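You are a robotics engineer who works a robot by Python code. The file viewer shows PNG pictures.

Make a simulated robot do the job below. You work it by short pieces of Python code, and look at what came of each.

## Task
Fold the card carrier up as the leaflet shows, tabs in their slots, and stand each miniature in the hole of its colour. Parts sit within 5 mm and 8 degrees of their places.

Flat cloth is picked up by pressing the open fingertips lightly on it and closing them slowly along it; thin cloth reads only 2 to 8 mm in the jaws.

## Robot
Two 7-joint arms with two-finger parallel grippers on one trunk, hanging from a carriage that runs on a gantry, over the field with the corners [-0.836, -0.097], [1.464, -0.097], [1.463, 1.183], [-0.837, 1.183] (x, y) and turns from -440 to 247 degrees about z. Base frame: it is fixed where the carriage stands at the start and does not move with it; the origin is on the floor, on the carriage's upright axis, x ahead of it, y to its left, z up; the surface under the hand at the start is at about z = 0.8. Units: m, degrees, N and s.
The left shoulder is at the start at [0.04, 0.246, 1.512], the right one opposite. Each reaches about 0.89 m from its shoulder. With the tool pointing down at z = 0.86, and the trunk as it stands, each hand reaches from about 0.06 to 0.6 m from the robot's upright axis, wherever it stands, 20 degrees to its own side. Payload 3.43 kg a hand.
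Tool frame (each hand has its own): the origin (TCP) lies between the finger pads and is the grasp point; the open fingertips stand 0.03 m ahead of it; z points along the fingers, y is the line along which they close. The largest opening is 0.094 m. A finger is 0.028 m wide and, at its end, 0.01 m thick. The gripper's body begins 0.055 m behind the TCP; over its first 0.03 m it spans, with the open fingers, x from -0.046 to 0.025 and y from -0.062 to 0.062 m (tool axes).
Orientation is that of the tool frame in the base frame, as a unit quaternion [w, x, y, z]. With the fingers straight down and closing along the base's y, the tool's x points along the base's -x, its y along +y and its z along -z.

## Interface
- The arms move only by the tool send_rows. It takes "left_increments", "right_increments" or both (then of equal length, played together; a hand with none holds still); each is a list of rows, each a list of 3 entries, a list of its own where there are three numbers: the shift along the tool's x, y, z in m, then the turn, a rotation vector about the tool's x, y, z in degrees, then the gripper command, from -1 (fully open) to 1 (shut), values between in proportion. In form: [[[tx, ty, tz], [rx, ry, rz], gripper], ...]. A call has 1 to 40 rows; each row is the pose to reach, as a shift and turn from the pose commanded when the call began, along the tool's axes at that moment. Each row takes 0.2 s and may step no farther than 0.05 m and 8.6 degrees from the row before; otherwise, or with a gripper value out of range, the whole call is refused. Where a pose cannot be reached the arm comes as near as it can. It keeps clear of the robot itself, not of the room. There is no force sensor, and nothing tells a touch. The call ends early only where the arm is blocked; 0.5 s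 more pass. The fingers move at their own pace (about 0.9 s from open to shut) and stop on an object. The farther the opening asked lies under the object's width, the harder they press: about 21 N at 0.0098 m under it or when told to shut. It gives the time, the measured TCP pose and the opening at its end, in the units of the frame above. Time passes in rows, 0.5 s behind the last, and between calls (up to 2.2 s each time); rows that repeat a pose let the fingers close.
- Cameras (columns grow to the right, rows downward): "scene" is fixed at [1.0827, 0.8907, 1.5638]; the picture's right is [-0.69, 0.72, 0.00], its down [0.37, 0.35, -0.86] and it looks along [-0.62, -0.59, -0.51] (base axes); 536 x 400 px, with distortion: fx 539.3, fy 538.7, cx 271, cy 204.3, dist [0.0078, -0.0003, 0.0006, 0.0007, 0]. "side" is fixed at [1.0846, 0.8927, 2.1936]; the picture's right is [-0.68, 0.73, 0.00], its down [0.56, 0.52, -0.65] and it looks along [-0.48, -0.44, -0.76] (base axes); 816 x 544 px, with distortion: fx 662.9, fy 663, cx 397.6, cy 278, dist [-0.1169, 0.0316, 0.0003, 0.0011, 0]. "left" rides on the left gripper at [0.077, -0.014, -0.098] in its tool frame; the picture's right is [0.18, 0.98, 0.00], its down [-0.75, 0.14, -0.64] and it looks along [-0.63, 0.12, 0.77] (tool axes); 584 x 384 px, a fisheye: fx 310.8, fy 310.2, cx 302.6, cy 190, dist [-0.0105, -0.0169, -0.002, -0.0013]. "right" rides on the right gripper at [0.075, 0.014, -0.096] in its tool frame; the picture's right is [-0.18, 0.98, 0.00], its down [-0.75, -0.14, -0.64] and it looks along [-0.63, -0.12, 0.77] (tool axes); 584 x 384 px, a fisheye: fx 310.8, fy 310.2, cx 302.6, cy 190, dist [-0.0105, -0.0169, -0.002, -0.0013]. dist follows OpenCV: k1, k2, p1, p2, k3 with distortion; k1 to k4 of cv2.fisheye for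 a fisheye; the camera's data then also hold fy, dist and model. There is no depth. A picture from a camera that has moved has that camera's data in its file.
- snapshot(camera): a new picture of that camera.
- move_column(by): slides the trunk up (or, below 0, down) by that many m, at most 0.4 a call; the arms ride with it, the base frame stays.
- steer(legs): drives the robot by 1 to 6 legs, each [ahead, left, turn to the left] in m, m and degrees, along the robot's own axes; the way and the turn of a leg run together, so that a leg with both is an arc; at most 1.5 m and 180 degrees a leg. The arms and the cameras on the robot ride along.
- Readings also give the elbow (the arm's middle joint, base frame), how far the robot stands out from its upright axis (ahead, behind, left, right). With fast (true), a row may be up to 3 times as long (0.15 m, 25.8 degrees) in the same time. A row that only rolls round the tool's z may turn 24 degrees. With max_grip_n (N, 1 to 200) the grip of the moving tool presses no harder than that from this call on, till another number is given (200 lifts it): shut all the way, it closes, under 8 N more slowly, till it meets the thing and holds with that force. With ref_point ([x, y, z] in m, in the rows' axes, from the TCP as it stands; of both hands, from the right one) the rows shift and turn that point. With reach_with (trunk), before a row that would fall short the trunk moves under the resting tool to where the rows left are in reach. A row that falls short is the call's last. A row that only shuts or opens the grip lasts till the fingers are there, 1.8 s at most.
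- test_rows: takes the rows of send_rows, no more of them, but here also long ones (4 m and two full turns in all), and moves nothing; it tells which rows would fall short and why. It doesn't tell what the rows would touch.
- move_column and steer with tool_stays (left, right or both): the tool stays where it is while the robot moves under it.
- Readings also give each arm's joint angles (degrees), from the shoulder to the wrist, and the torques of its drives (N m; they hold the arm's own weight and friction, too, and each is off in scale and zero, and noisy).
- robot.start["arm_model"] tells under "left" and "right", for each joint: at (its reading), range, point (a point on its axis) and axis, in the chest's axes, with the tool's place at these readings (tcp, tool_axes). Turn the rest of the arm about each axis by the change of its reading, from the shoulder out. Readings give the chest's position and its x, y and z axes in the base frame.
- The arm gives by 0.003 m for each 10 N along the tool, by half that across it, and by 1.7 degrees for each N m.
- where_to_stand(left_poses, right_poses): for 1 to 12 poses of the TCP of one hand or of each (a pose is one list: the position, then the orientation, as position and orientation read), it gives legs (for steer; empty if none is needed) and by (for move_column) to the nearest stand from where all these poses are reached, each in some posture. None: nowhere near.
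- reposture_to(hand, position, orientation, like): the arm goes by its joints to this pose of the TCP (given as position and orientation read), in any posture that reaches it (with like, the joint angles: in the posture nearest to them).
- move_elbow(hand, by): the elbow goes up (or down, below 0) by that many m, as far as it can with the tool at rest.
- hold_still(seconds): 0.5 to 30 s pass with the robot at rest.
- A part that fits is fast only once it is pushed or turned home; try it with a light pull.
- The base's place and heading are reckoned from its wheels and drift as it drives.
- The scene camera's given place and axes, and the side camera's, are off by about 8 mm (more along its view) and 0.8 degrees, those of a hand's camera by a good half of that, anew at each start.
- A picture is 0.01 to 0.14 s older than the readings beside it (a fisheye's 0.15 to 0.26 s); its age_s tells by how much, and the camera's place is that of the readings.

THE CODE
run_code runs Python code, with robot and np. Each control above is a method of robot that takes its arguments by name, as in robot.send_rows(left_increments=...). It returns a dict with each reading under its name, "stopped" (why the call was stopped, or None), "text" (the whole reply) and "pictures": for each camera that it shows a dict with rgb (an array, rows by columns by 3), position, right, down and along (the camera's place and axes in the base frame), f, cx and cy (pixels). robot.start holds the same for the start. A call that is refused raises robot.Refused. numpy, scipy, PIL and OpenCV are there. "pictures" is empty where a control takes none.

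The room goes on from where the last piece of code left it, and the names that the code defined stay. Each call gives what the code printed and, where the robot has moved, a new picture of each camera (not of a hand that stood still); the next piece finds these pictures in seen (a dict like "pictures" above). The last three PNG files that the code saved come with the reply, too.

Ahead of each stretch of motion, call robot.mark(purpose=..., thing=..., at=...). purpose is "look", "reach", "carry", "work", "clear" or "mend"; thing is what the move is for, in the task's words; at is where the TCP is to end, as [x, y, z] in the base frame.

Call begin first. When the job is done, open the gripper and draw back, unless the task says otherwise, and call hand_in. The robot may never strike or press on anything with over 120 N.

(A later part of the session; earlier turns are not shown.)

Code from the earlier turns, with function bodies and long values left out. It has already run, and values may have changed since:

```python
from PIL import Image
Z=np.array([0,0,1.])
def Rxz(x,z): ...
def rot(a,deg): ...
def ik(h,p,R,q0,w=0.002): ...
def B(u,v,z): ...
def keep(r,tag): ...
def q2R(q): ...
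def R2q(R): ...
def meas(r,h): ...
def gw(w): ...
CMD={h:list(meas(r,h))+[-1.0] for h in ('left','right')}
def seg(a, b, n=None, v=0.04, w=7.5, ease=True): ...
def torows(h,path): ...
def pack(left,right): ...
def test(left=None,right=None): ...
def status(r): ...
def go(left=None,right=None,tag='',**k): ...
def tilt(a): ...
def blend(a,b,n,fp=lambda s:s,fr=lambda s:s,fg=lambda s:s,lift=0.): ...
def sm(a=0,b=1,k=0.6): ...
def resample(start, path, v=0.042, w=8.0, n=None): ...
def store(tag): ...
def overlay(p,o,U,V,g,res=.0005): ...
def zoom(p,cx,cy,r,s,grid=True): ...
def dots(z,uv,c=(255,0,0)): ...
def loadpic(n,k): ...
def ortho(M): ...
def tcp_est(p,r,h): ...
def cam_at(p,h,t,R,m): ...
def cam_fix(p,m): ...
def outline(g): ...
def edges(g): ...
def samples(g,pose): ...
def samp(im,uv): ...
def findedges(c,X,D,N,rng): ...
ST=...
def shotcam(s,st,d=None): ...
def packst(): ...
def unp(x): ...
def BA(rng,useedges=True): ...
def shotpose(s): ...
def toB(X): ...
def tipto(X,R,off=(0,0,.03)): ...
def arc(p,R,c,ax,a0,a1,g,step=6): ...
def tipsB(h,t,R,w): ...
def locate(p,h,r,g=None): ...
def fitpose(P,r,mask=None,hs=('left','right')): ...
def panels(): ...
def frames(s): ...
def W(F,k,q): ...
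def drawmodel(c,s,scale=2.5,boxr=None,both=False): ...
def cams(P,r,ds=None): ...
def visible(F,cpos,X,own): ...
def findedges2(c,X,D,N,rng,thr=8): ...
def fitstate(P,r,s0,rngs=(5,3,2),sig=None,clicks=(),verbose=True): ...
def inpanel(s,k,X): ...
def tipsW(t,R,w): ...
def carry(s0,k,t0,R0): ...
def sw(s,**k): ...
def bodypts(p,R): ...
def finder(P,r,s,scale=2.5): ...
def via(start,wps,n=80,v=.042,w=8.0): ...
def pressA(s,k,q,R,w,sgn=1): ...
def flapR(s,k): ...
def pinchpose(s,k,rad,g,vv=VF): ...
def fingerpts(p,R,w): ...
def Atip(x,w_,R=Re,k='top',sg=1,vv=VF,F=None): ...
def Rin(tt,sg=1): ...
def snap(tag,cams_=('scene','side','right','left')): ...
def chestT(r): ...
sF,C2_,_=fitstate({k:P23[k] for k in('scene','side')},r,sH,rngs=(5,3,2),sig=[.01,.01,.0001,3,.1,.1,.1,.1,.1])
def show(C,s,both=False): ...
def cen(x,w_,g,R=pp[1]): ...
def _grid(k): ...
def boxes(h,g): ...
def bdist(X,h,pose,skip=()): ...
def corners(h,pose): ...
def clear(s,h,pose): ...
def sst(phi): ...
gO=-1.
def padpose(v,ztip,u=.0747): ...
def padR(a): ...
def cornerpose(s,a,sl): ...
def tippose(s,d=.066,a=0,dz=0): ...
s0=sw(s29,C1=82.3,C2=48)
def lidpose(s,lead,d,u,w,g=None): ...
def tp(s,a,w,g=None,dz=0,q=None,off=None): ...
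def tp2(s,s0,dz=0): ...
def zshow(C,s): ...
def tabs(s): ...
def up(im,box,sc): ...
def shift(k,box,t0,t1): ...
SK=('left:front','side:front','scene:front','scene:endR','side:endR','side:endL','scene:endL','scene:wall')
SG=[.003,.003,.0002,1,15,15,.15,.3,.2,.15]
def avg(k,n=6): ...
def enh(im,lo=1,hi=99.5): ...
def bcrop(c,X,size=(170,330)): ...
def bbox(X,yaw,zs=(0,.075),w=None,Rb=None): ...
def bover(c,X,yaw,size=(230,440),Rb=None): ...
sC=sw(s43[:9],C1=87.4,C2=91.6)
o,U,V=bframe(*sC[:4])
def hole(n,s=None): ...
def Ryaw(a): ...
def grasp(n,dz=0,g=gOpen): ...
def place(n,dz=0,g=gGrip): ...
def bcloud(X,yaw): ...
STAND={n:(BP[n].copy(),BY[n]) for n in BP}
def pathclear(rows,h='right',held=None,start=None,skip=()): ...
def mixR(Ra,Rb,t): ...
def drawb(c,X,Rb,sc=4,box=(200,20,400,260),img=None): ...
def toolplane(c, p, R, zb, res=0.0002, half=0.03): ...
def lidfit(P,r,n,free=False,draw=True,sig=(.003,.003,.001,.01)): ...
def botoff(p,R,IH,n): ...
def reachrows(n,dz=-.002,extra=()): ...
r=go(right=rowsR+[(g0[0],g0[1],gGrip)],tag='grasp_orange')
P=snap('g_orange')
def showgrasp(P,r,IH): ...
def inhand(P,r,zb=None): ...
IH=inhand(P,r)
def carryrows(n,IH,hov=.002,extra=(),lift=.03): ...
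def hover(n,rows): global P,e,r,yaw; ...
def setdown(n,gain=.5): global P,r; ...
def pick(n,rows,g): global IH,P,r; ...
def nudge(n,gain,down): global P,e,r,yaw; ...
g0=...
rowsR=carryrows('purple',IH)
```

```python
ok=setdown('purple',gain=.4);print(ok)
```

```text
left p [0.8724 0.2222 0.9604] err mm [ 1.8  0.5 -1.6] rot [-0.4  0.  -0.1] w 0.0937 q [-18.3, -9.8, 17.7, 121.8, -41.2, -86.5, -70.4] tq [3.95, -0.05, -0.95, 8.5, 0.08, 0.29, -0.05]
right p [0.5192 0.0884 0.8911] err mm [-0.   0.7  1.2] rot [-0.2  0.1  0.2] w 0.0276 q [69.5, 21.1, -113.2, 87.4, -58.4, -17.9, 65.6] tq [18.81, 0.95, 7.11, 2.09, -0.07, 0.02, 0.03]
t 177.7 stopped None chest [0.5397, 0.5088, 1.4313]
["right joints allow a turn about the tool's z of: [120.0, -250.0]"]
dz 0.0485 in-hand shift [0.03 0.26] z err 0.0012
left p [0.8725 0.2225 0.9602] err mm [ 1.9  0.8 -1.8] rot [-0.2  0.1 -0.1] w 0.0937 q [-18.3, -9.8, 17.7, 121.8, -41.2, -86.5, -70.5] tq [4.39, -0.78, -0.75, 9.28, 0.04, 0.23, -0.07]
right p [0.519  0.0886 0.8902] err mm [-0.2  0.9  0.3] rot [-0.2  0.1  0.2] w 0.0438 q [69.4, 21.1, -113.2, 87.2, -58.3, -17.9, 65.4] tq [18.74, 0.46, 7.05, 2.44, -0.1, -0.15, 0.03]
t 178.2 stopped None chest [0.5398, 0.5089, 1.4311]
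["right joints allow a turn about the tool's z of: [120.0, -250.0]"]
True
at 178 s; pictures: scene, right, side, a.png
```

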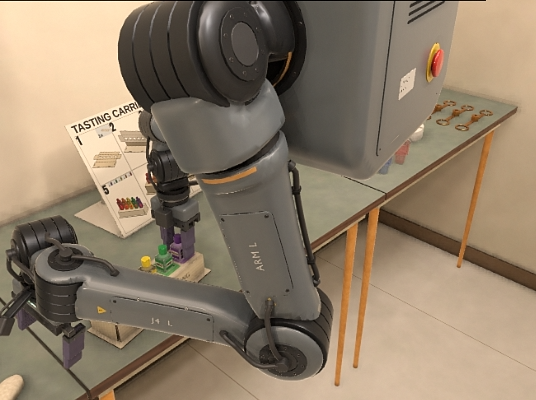

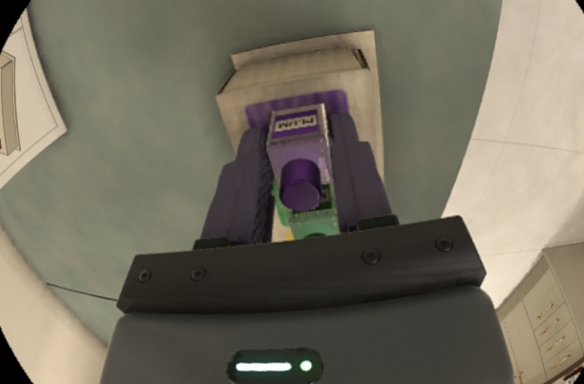

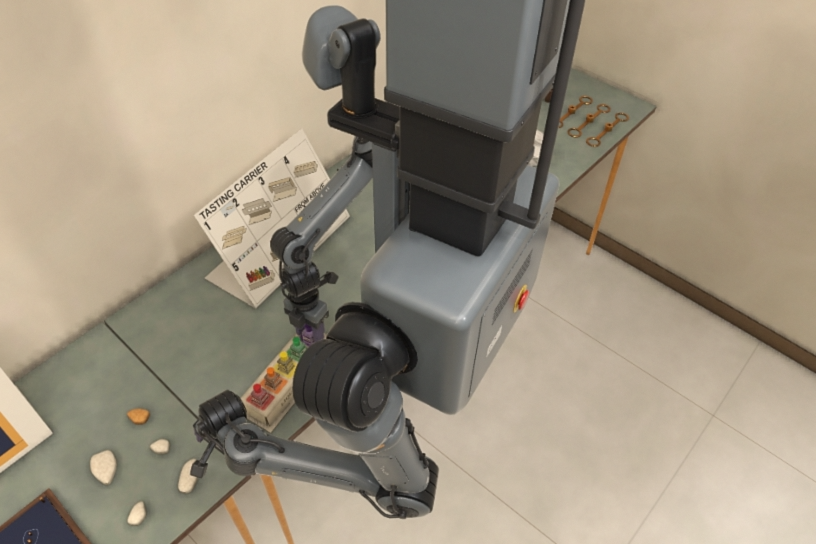

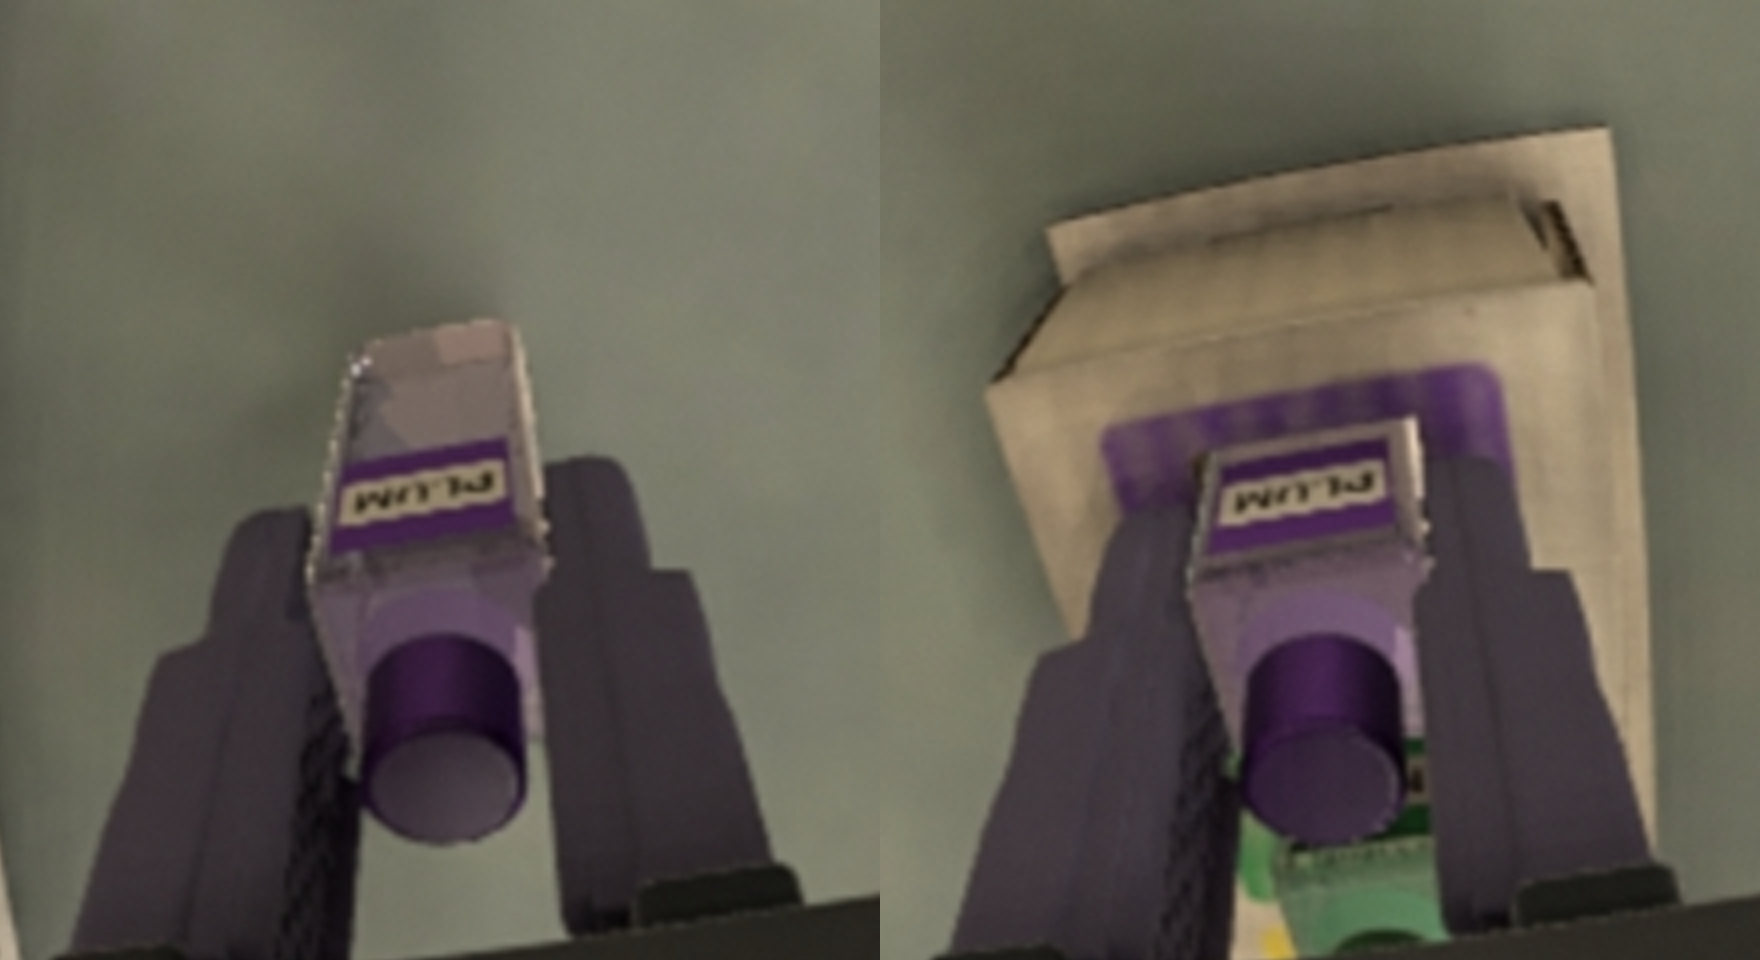

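```python
c=CMD['right'];ims=[]
cands=[(-.10,-.07,.09,-35),(-.07,-.10,.09,-45),(-.06,-.10,.12,-45),(-.12,-.05,.10,-20)]
for du,dv,dz,yw in cands:
    p=c[0]+U*du+V*dv+Z*dz;R=rot(Z,yw)@c[1]
    cc=cam_at(P['right'],'right',p,R,ST['m']['right'])
    ims.append(drawmodel(cc,sC,1.5))
Image.fromarray(np.vstack([np.hstack(ims[:2]),np.hstack(ims[2:])])).save('a.png')
```

```text
at 178 s; pictures: a.png
```

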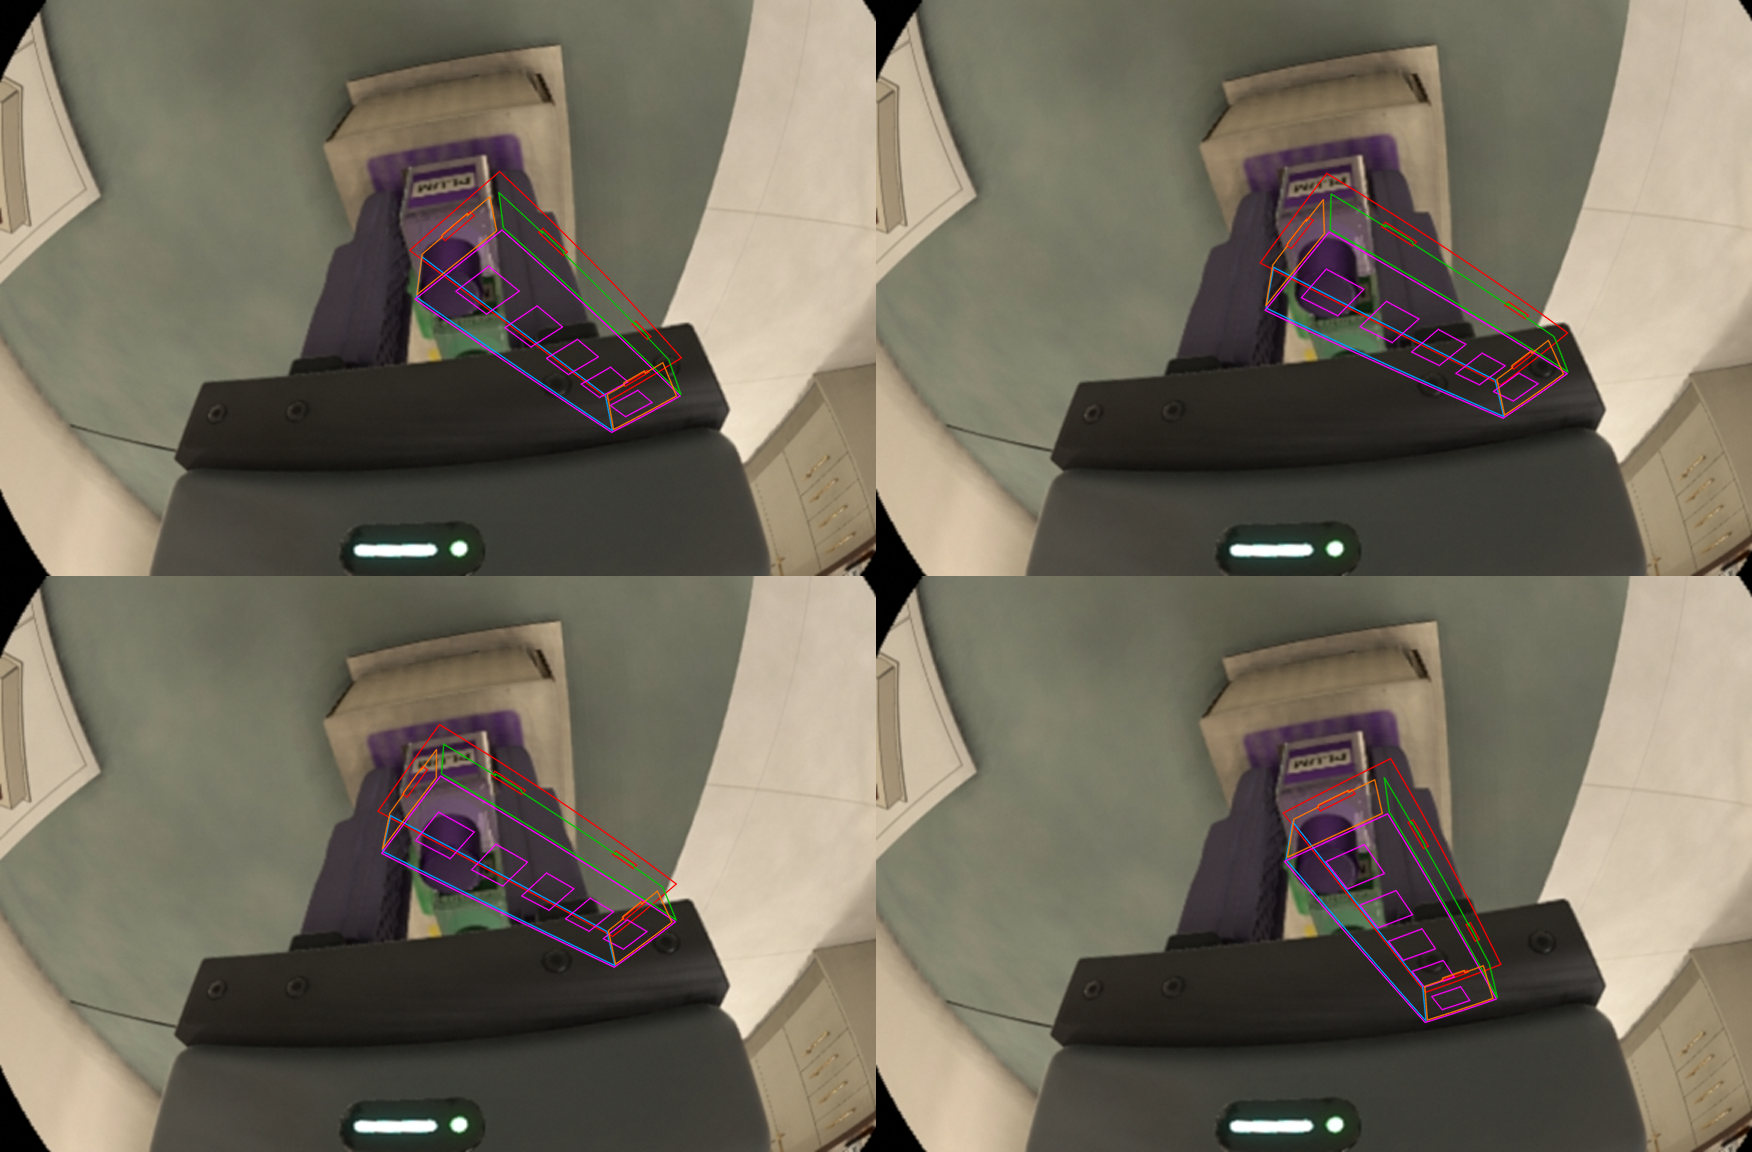

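```python
c=CMD['right'];ims=[];RW=[]
cands=[(-.09,-.10,.08,-35,28),(-.07,-.11,.08,-40,30),(-.10,-.10,.07,-25,32),(-.08,-.12,.06,-35,38)]
for du,dv,dz,yw,tl in cands:
    p=c[0]+U*du+V*dv+Z*dz;R=rot(Z,yw)@c[1];R=rot(R[:,1],-tl)@R
    if R[:,2]@U<0: R=rot(R[:,1],2*tl)@R
    cc=cam_at(P['right'],'right',p,R,ST['m']['right'])
    ims.append(drawmodel(cc,sC,1.5))
    rows=via(c,[(c[0]-U*.035+Z*.018,c[1],gO),(c[0]-U*.06-V*.025+Z*.05,mixR(c[1],R,.25),gO),(p,R,gO)],v=.044)
    pathclear(rows);test(right=rows);RW.append(rows);print(np.round(p,3),np.round(R[:,2],2))
Image.fromarray(np.vstack([np.hstack(ims[:2]),np.hstack(ims[2:])])).save('a.png')
```

```text
8 rows; clearances mm {'yellow': (71, 0), 'green': (33, 0), 'purple': (16, 0), 'carrier': (14, 0), 'table': (62, 0)}
every row is in reach
[0.411 0.168 0.97 ] [ 0.43 -0.19 -0.88]
9 rows; clearances mm {'yellow': (71, 0), 'green': (33, 0), 'purple': (16, 0), 'carrier': (14, 0), 'table': (62, 0)}
every row is in reach
[0.429 0.182 0.97 ] [ 0.44 -0.24 -0.87]
7 rows; clearances mm {'yellow': (71, 0), 'green': (34, 0), 'purple': (16, 0), 'carrier': (14, 0), 'table': (62, 0)}
every row is in reach
[0.401 0.166 0.96 ] [ 0.52 -0.12 -0.85]
9 rows; clearances mm {'yellow': (71, 0), 'green': (33, 0), 'purple': (16, 0), 'carrier': (14, 0), 'table': (62, 0)}
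every row is in reach
[0.417 0.19  0.95 ] [ 0.56 -0.25 -0.79]
at 178 s; pictures: scene, side, a.png
```

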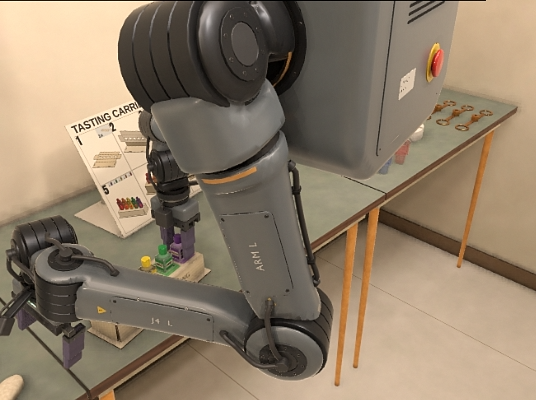

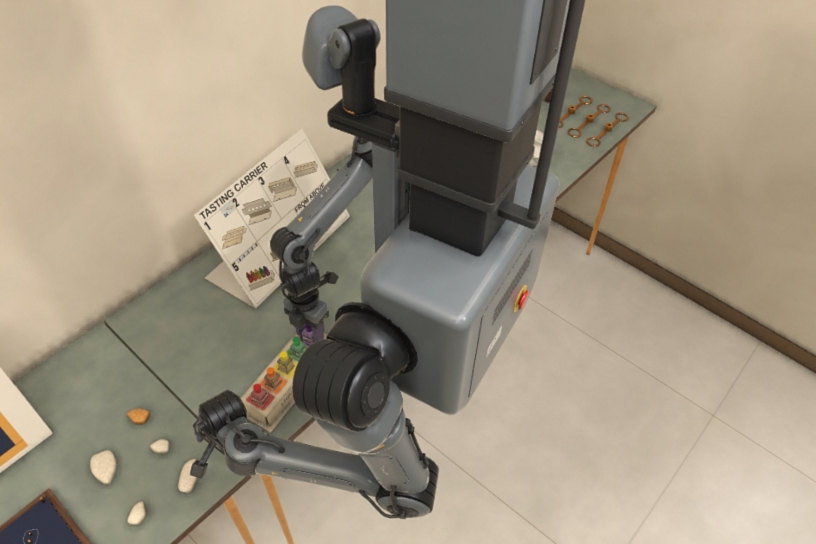

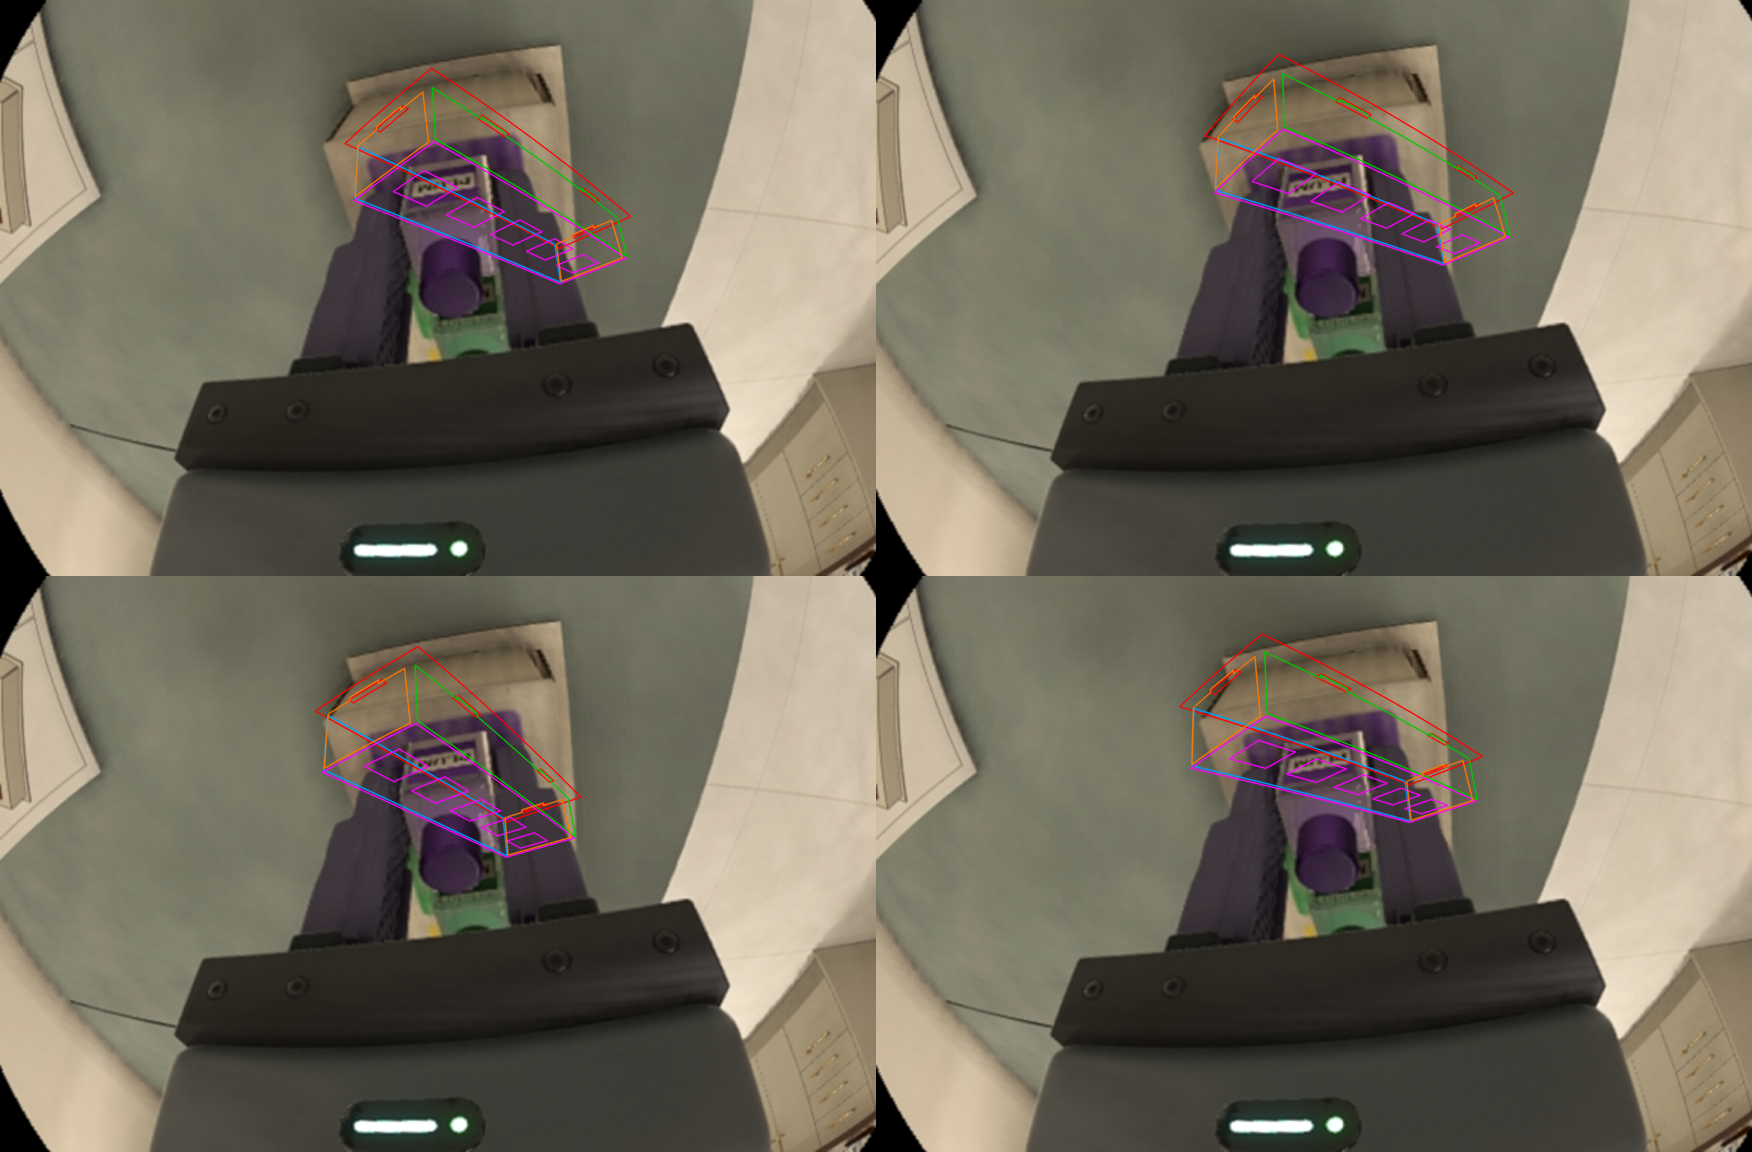

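```python
rows=RW[2]
robot.mark(purpose='clear',thing='purple miniature',at=rows[-1][0].tolist())
r=go(right=rows,tag='final_clear');P=snap('final')
Image.fromarray(up(P['right']['rgb'],(180,20,420,240),6)).save('a.png')
Image.fromarray(np.hstack([up(P['scene']['rgb'],(70,210,230,370),5),up(P['side']['rgb'],(210,290,370,450),5)])).save('b.png')
Image.fromarray(up(P['left']['rgb'],(0,0,584,384),2)).save('c.png')
```

```text
left p [0.8721 0.2215 0.9602] err mm [ 1.5 -0.2 -1.8] rot [-0.2  0.1 -0.1] w 0.0937 q [-18.3, -9.8, 17.7, 121.7, -41.2, -86.4, -70.5] tq [3.62, 0.34, -1.04, 9.23, 0.16, 0.33, 0.02]
right p [0.4017 0.1682 0.9608] err mm [0.2 2.3 0.9] rot [-0.5  0.  -0.2] w 0.0939 q [60.6, 69.8, -114.1, 123.8, -16.2, -19.2, 53.2] tq [9.53, 6.18, 5.55, 4.7, 0.66, 0.39, -0.02]
t 180.0 stopped None chest [0.5396, 0.509, 1.4315]
["right joints allow a turn about the tool's z of: [120.0, -230.0]"]
at 180 s; pictures: scene, right, side, a.png, b.png, c.png
```

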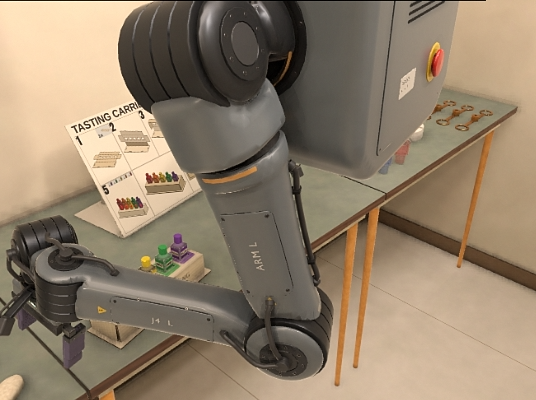

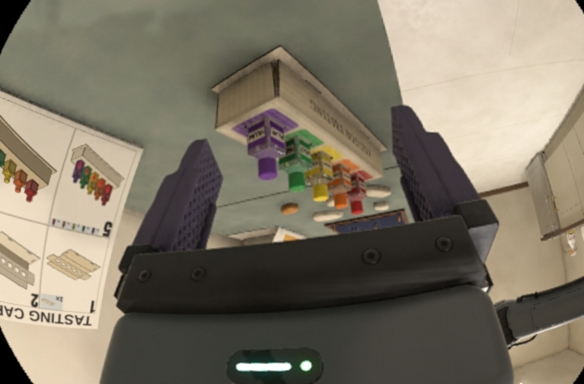

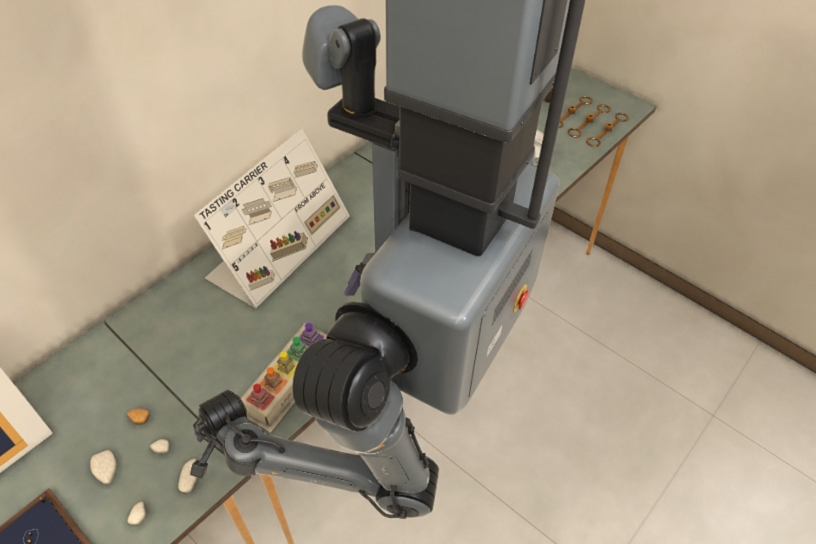

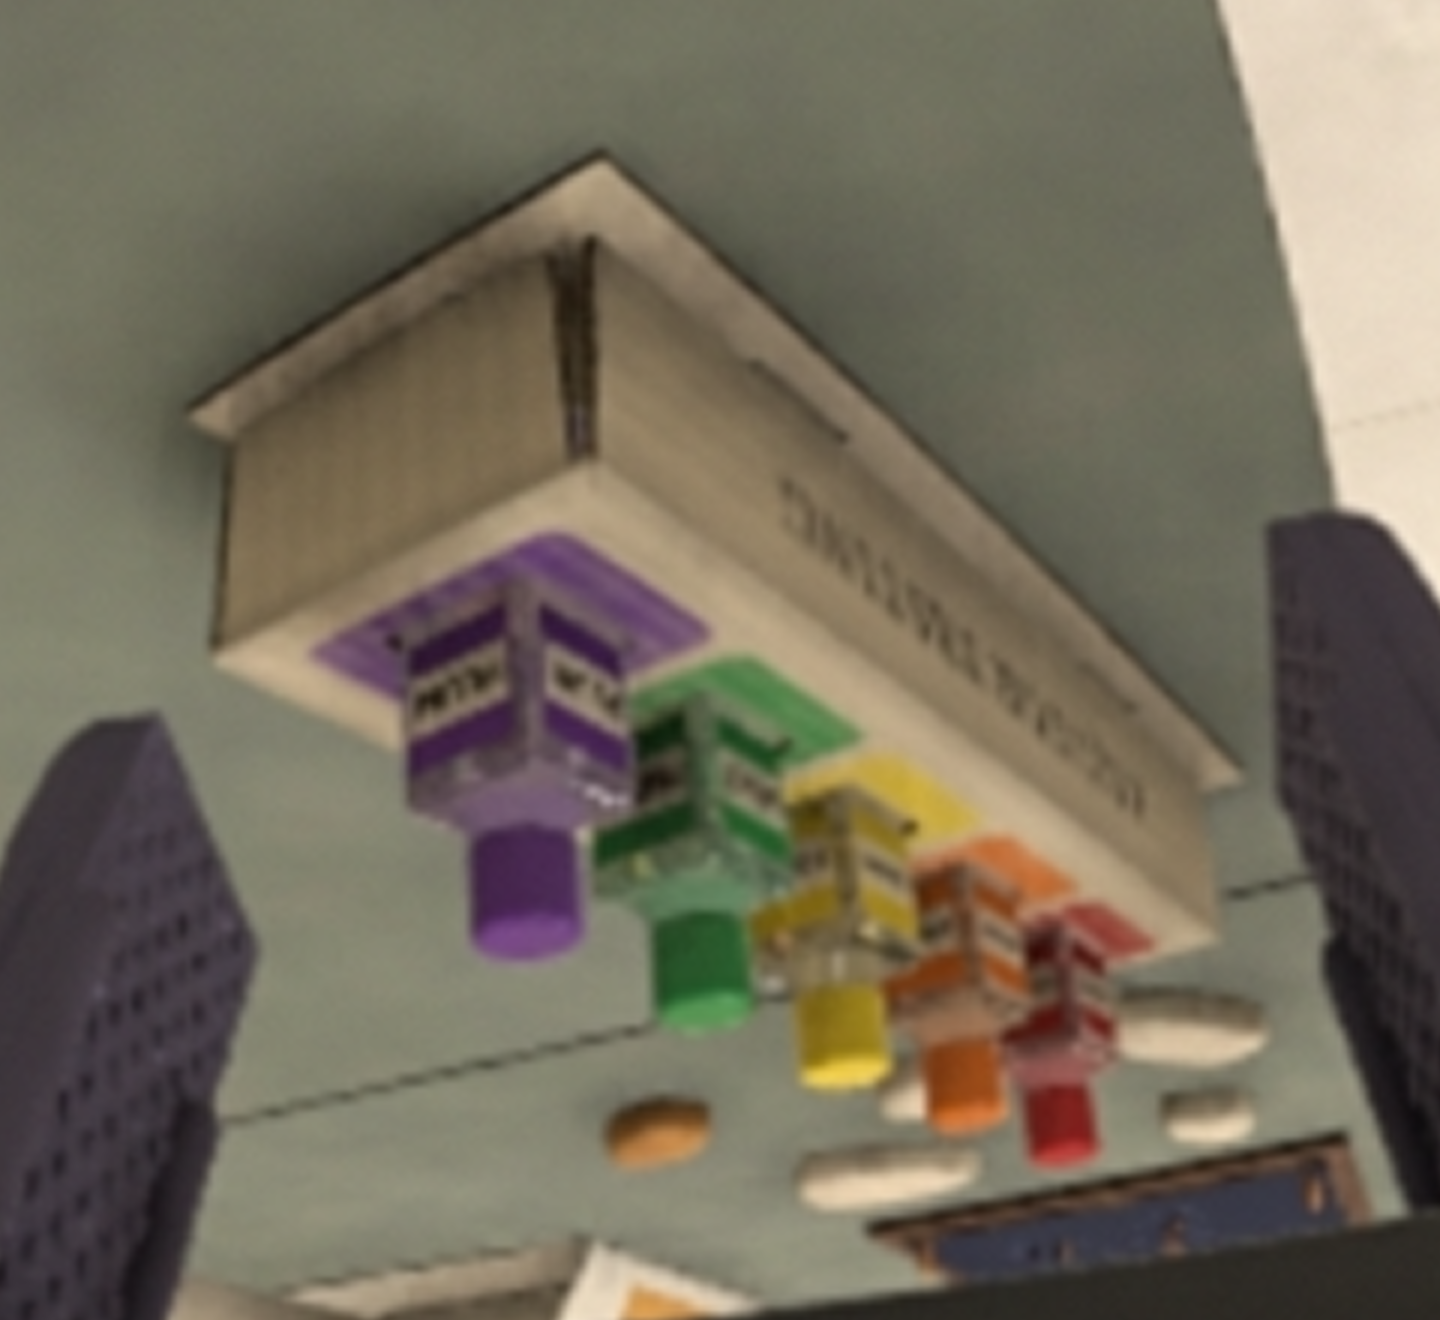

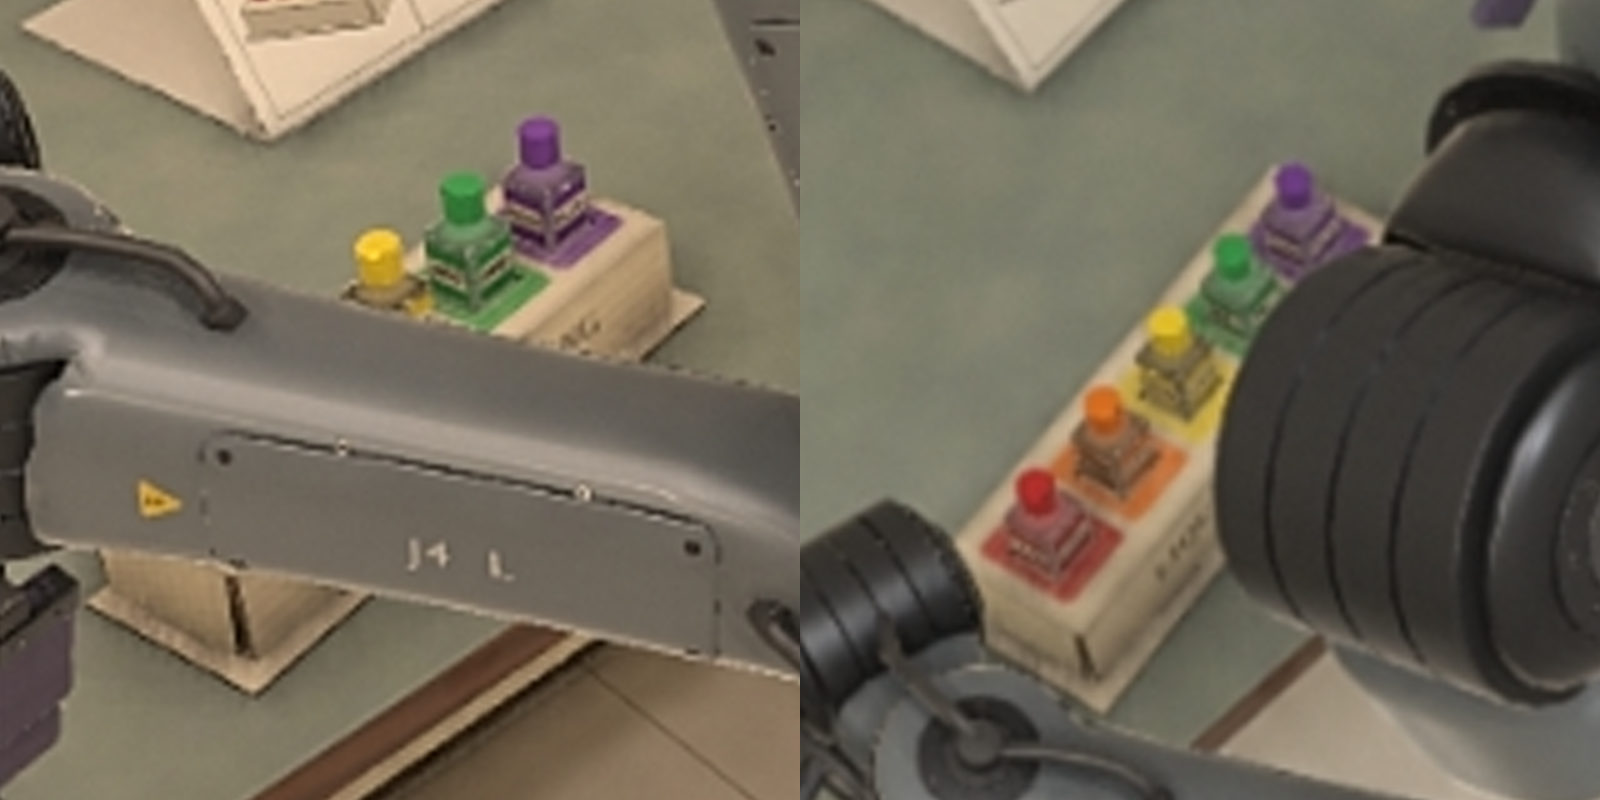

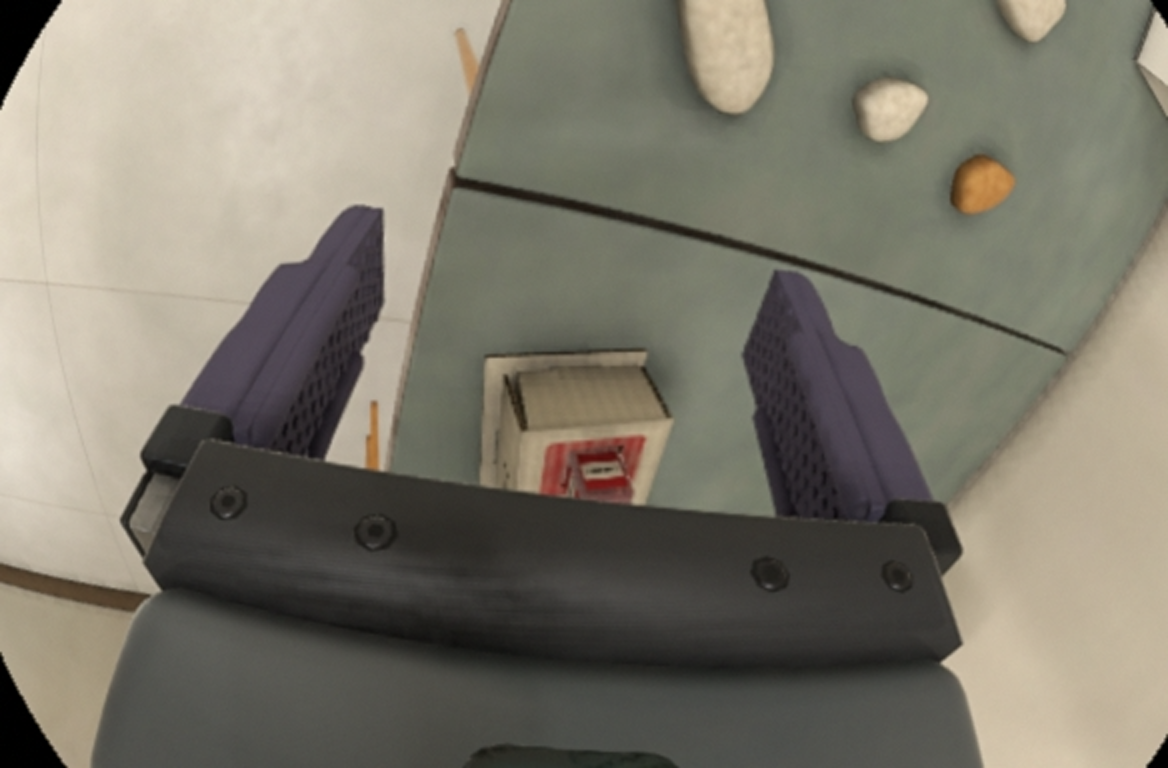

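```python
res=fitstate2(P,r,sC,skip=SK,rngs=(4,2.5,2),sig=SG)
print(type(res),len(res))
sF=res[0] if isinstance(res,tuple) else res
print(np.round(sF,4));tabs(sF)
CF=res[1] if isinstance(res,tuple) and isinstance(res[1],dict) and 'right' in res[1] and isinstance(res[1]['right'],dict) else cams(P,r)
Image.fromarray(drawmodel(CF['right'],sF,6,(190,30,410,230))).save('a.png')
Image.fromarray(up(P['side']['rgb'],(185,120,360,315),7)).save('b.png')
s0=robot.start['pictures']['side']['rgb']
Image.fromarray(np.hstack([s0,P['side']['rgb']])).save('c.png')
```

```text
Traceback (most recent call last):
  File "code119", line 1, in <module>
    res=fitstate2(P,r,sC,skip=SK,rngs=(4,2.5,2),sig=SG)
ValueError: operands could not be broadcast together with shapes (9,) (10,)
at 180 s; pictures: none, as the robot has not moved
```

```python
SG2=[0.003,0.003,0.0002,1,15,15,3,3,3,0.15]
res=fitstate2(P,r,np.r_[sC,0],skip=SK,rngs=(4,2.5,2),sig=SG2)
print(type(res),len(res))
sZ=res[0] if isinstance(res,tuple) else res
print(np.round(sZ,4));tabs(sZ)
CF=res[1] if isinstance(res,tuple) and isinstance(res[1],dict) and 'right' in res[1] and isinstance(res[1]['right'],dict) else cams(P,r)
Image.fromarray(drawmodel(CF['right'],sZ,6,(190,30,410,230))).save('a.png')
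Image.fromarray(up(P['side']['rgb'],(185,120,360,315),7)).save('b.png')
Image.fromarray(np.hstack([robot.start['pictures']['side']['rgb'],P['side']['rgb']])).save('c.png')
```

```text
state [ 0.6253  0.0711  0.8022 10.8657 87.994  88.7351 90.8873 85.6383 86.8559  0.1028]
sd    [0.0003 0.0003 0.0002 0.1043 0.3436 0.6376 0.9982 1.7941 1.0934 0.1363]
{'left:base': (65, 0.26), 'left:wall': (11, 0.97), 'left:top': (13, 0.33), 'left:endL': (18, 0.23), 'right:base': (118, 0.23), 'right:wall': (10, 0.43), 'right:top': (40, 0.69), 'right:front': (13, 0.14), 'right:endR': (17, 0.17), 'scene:base': (77, 0.28), 'scene:top': (11, 0.89), 'side:base': (66, 0.26), 'side:top': (46, 0.16)}
<class 'tuple'> 3
[ 0.6253  0.0711  0.8022 10.8657 87.994  88.7351 90.8873 85.6383 86.8559  0.1028]
front tab [ 69.  -80.2   1.6] (slot v -80.5)  endL tab [133.  -28.   -1.2] [133.  -54.    0.3] (slot 129.7, -25..-55)  endR [-132.   -28.    -1.3]
at 180 s; pictures: a.png, b.png, c.png
```

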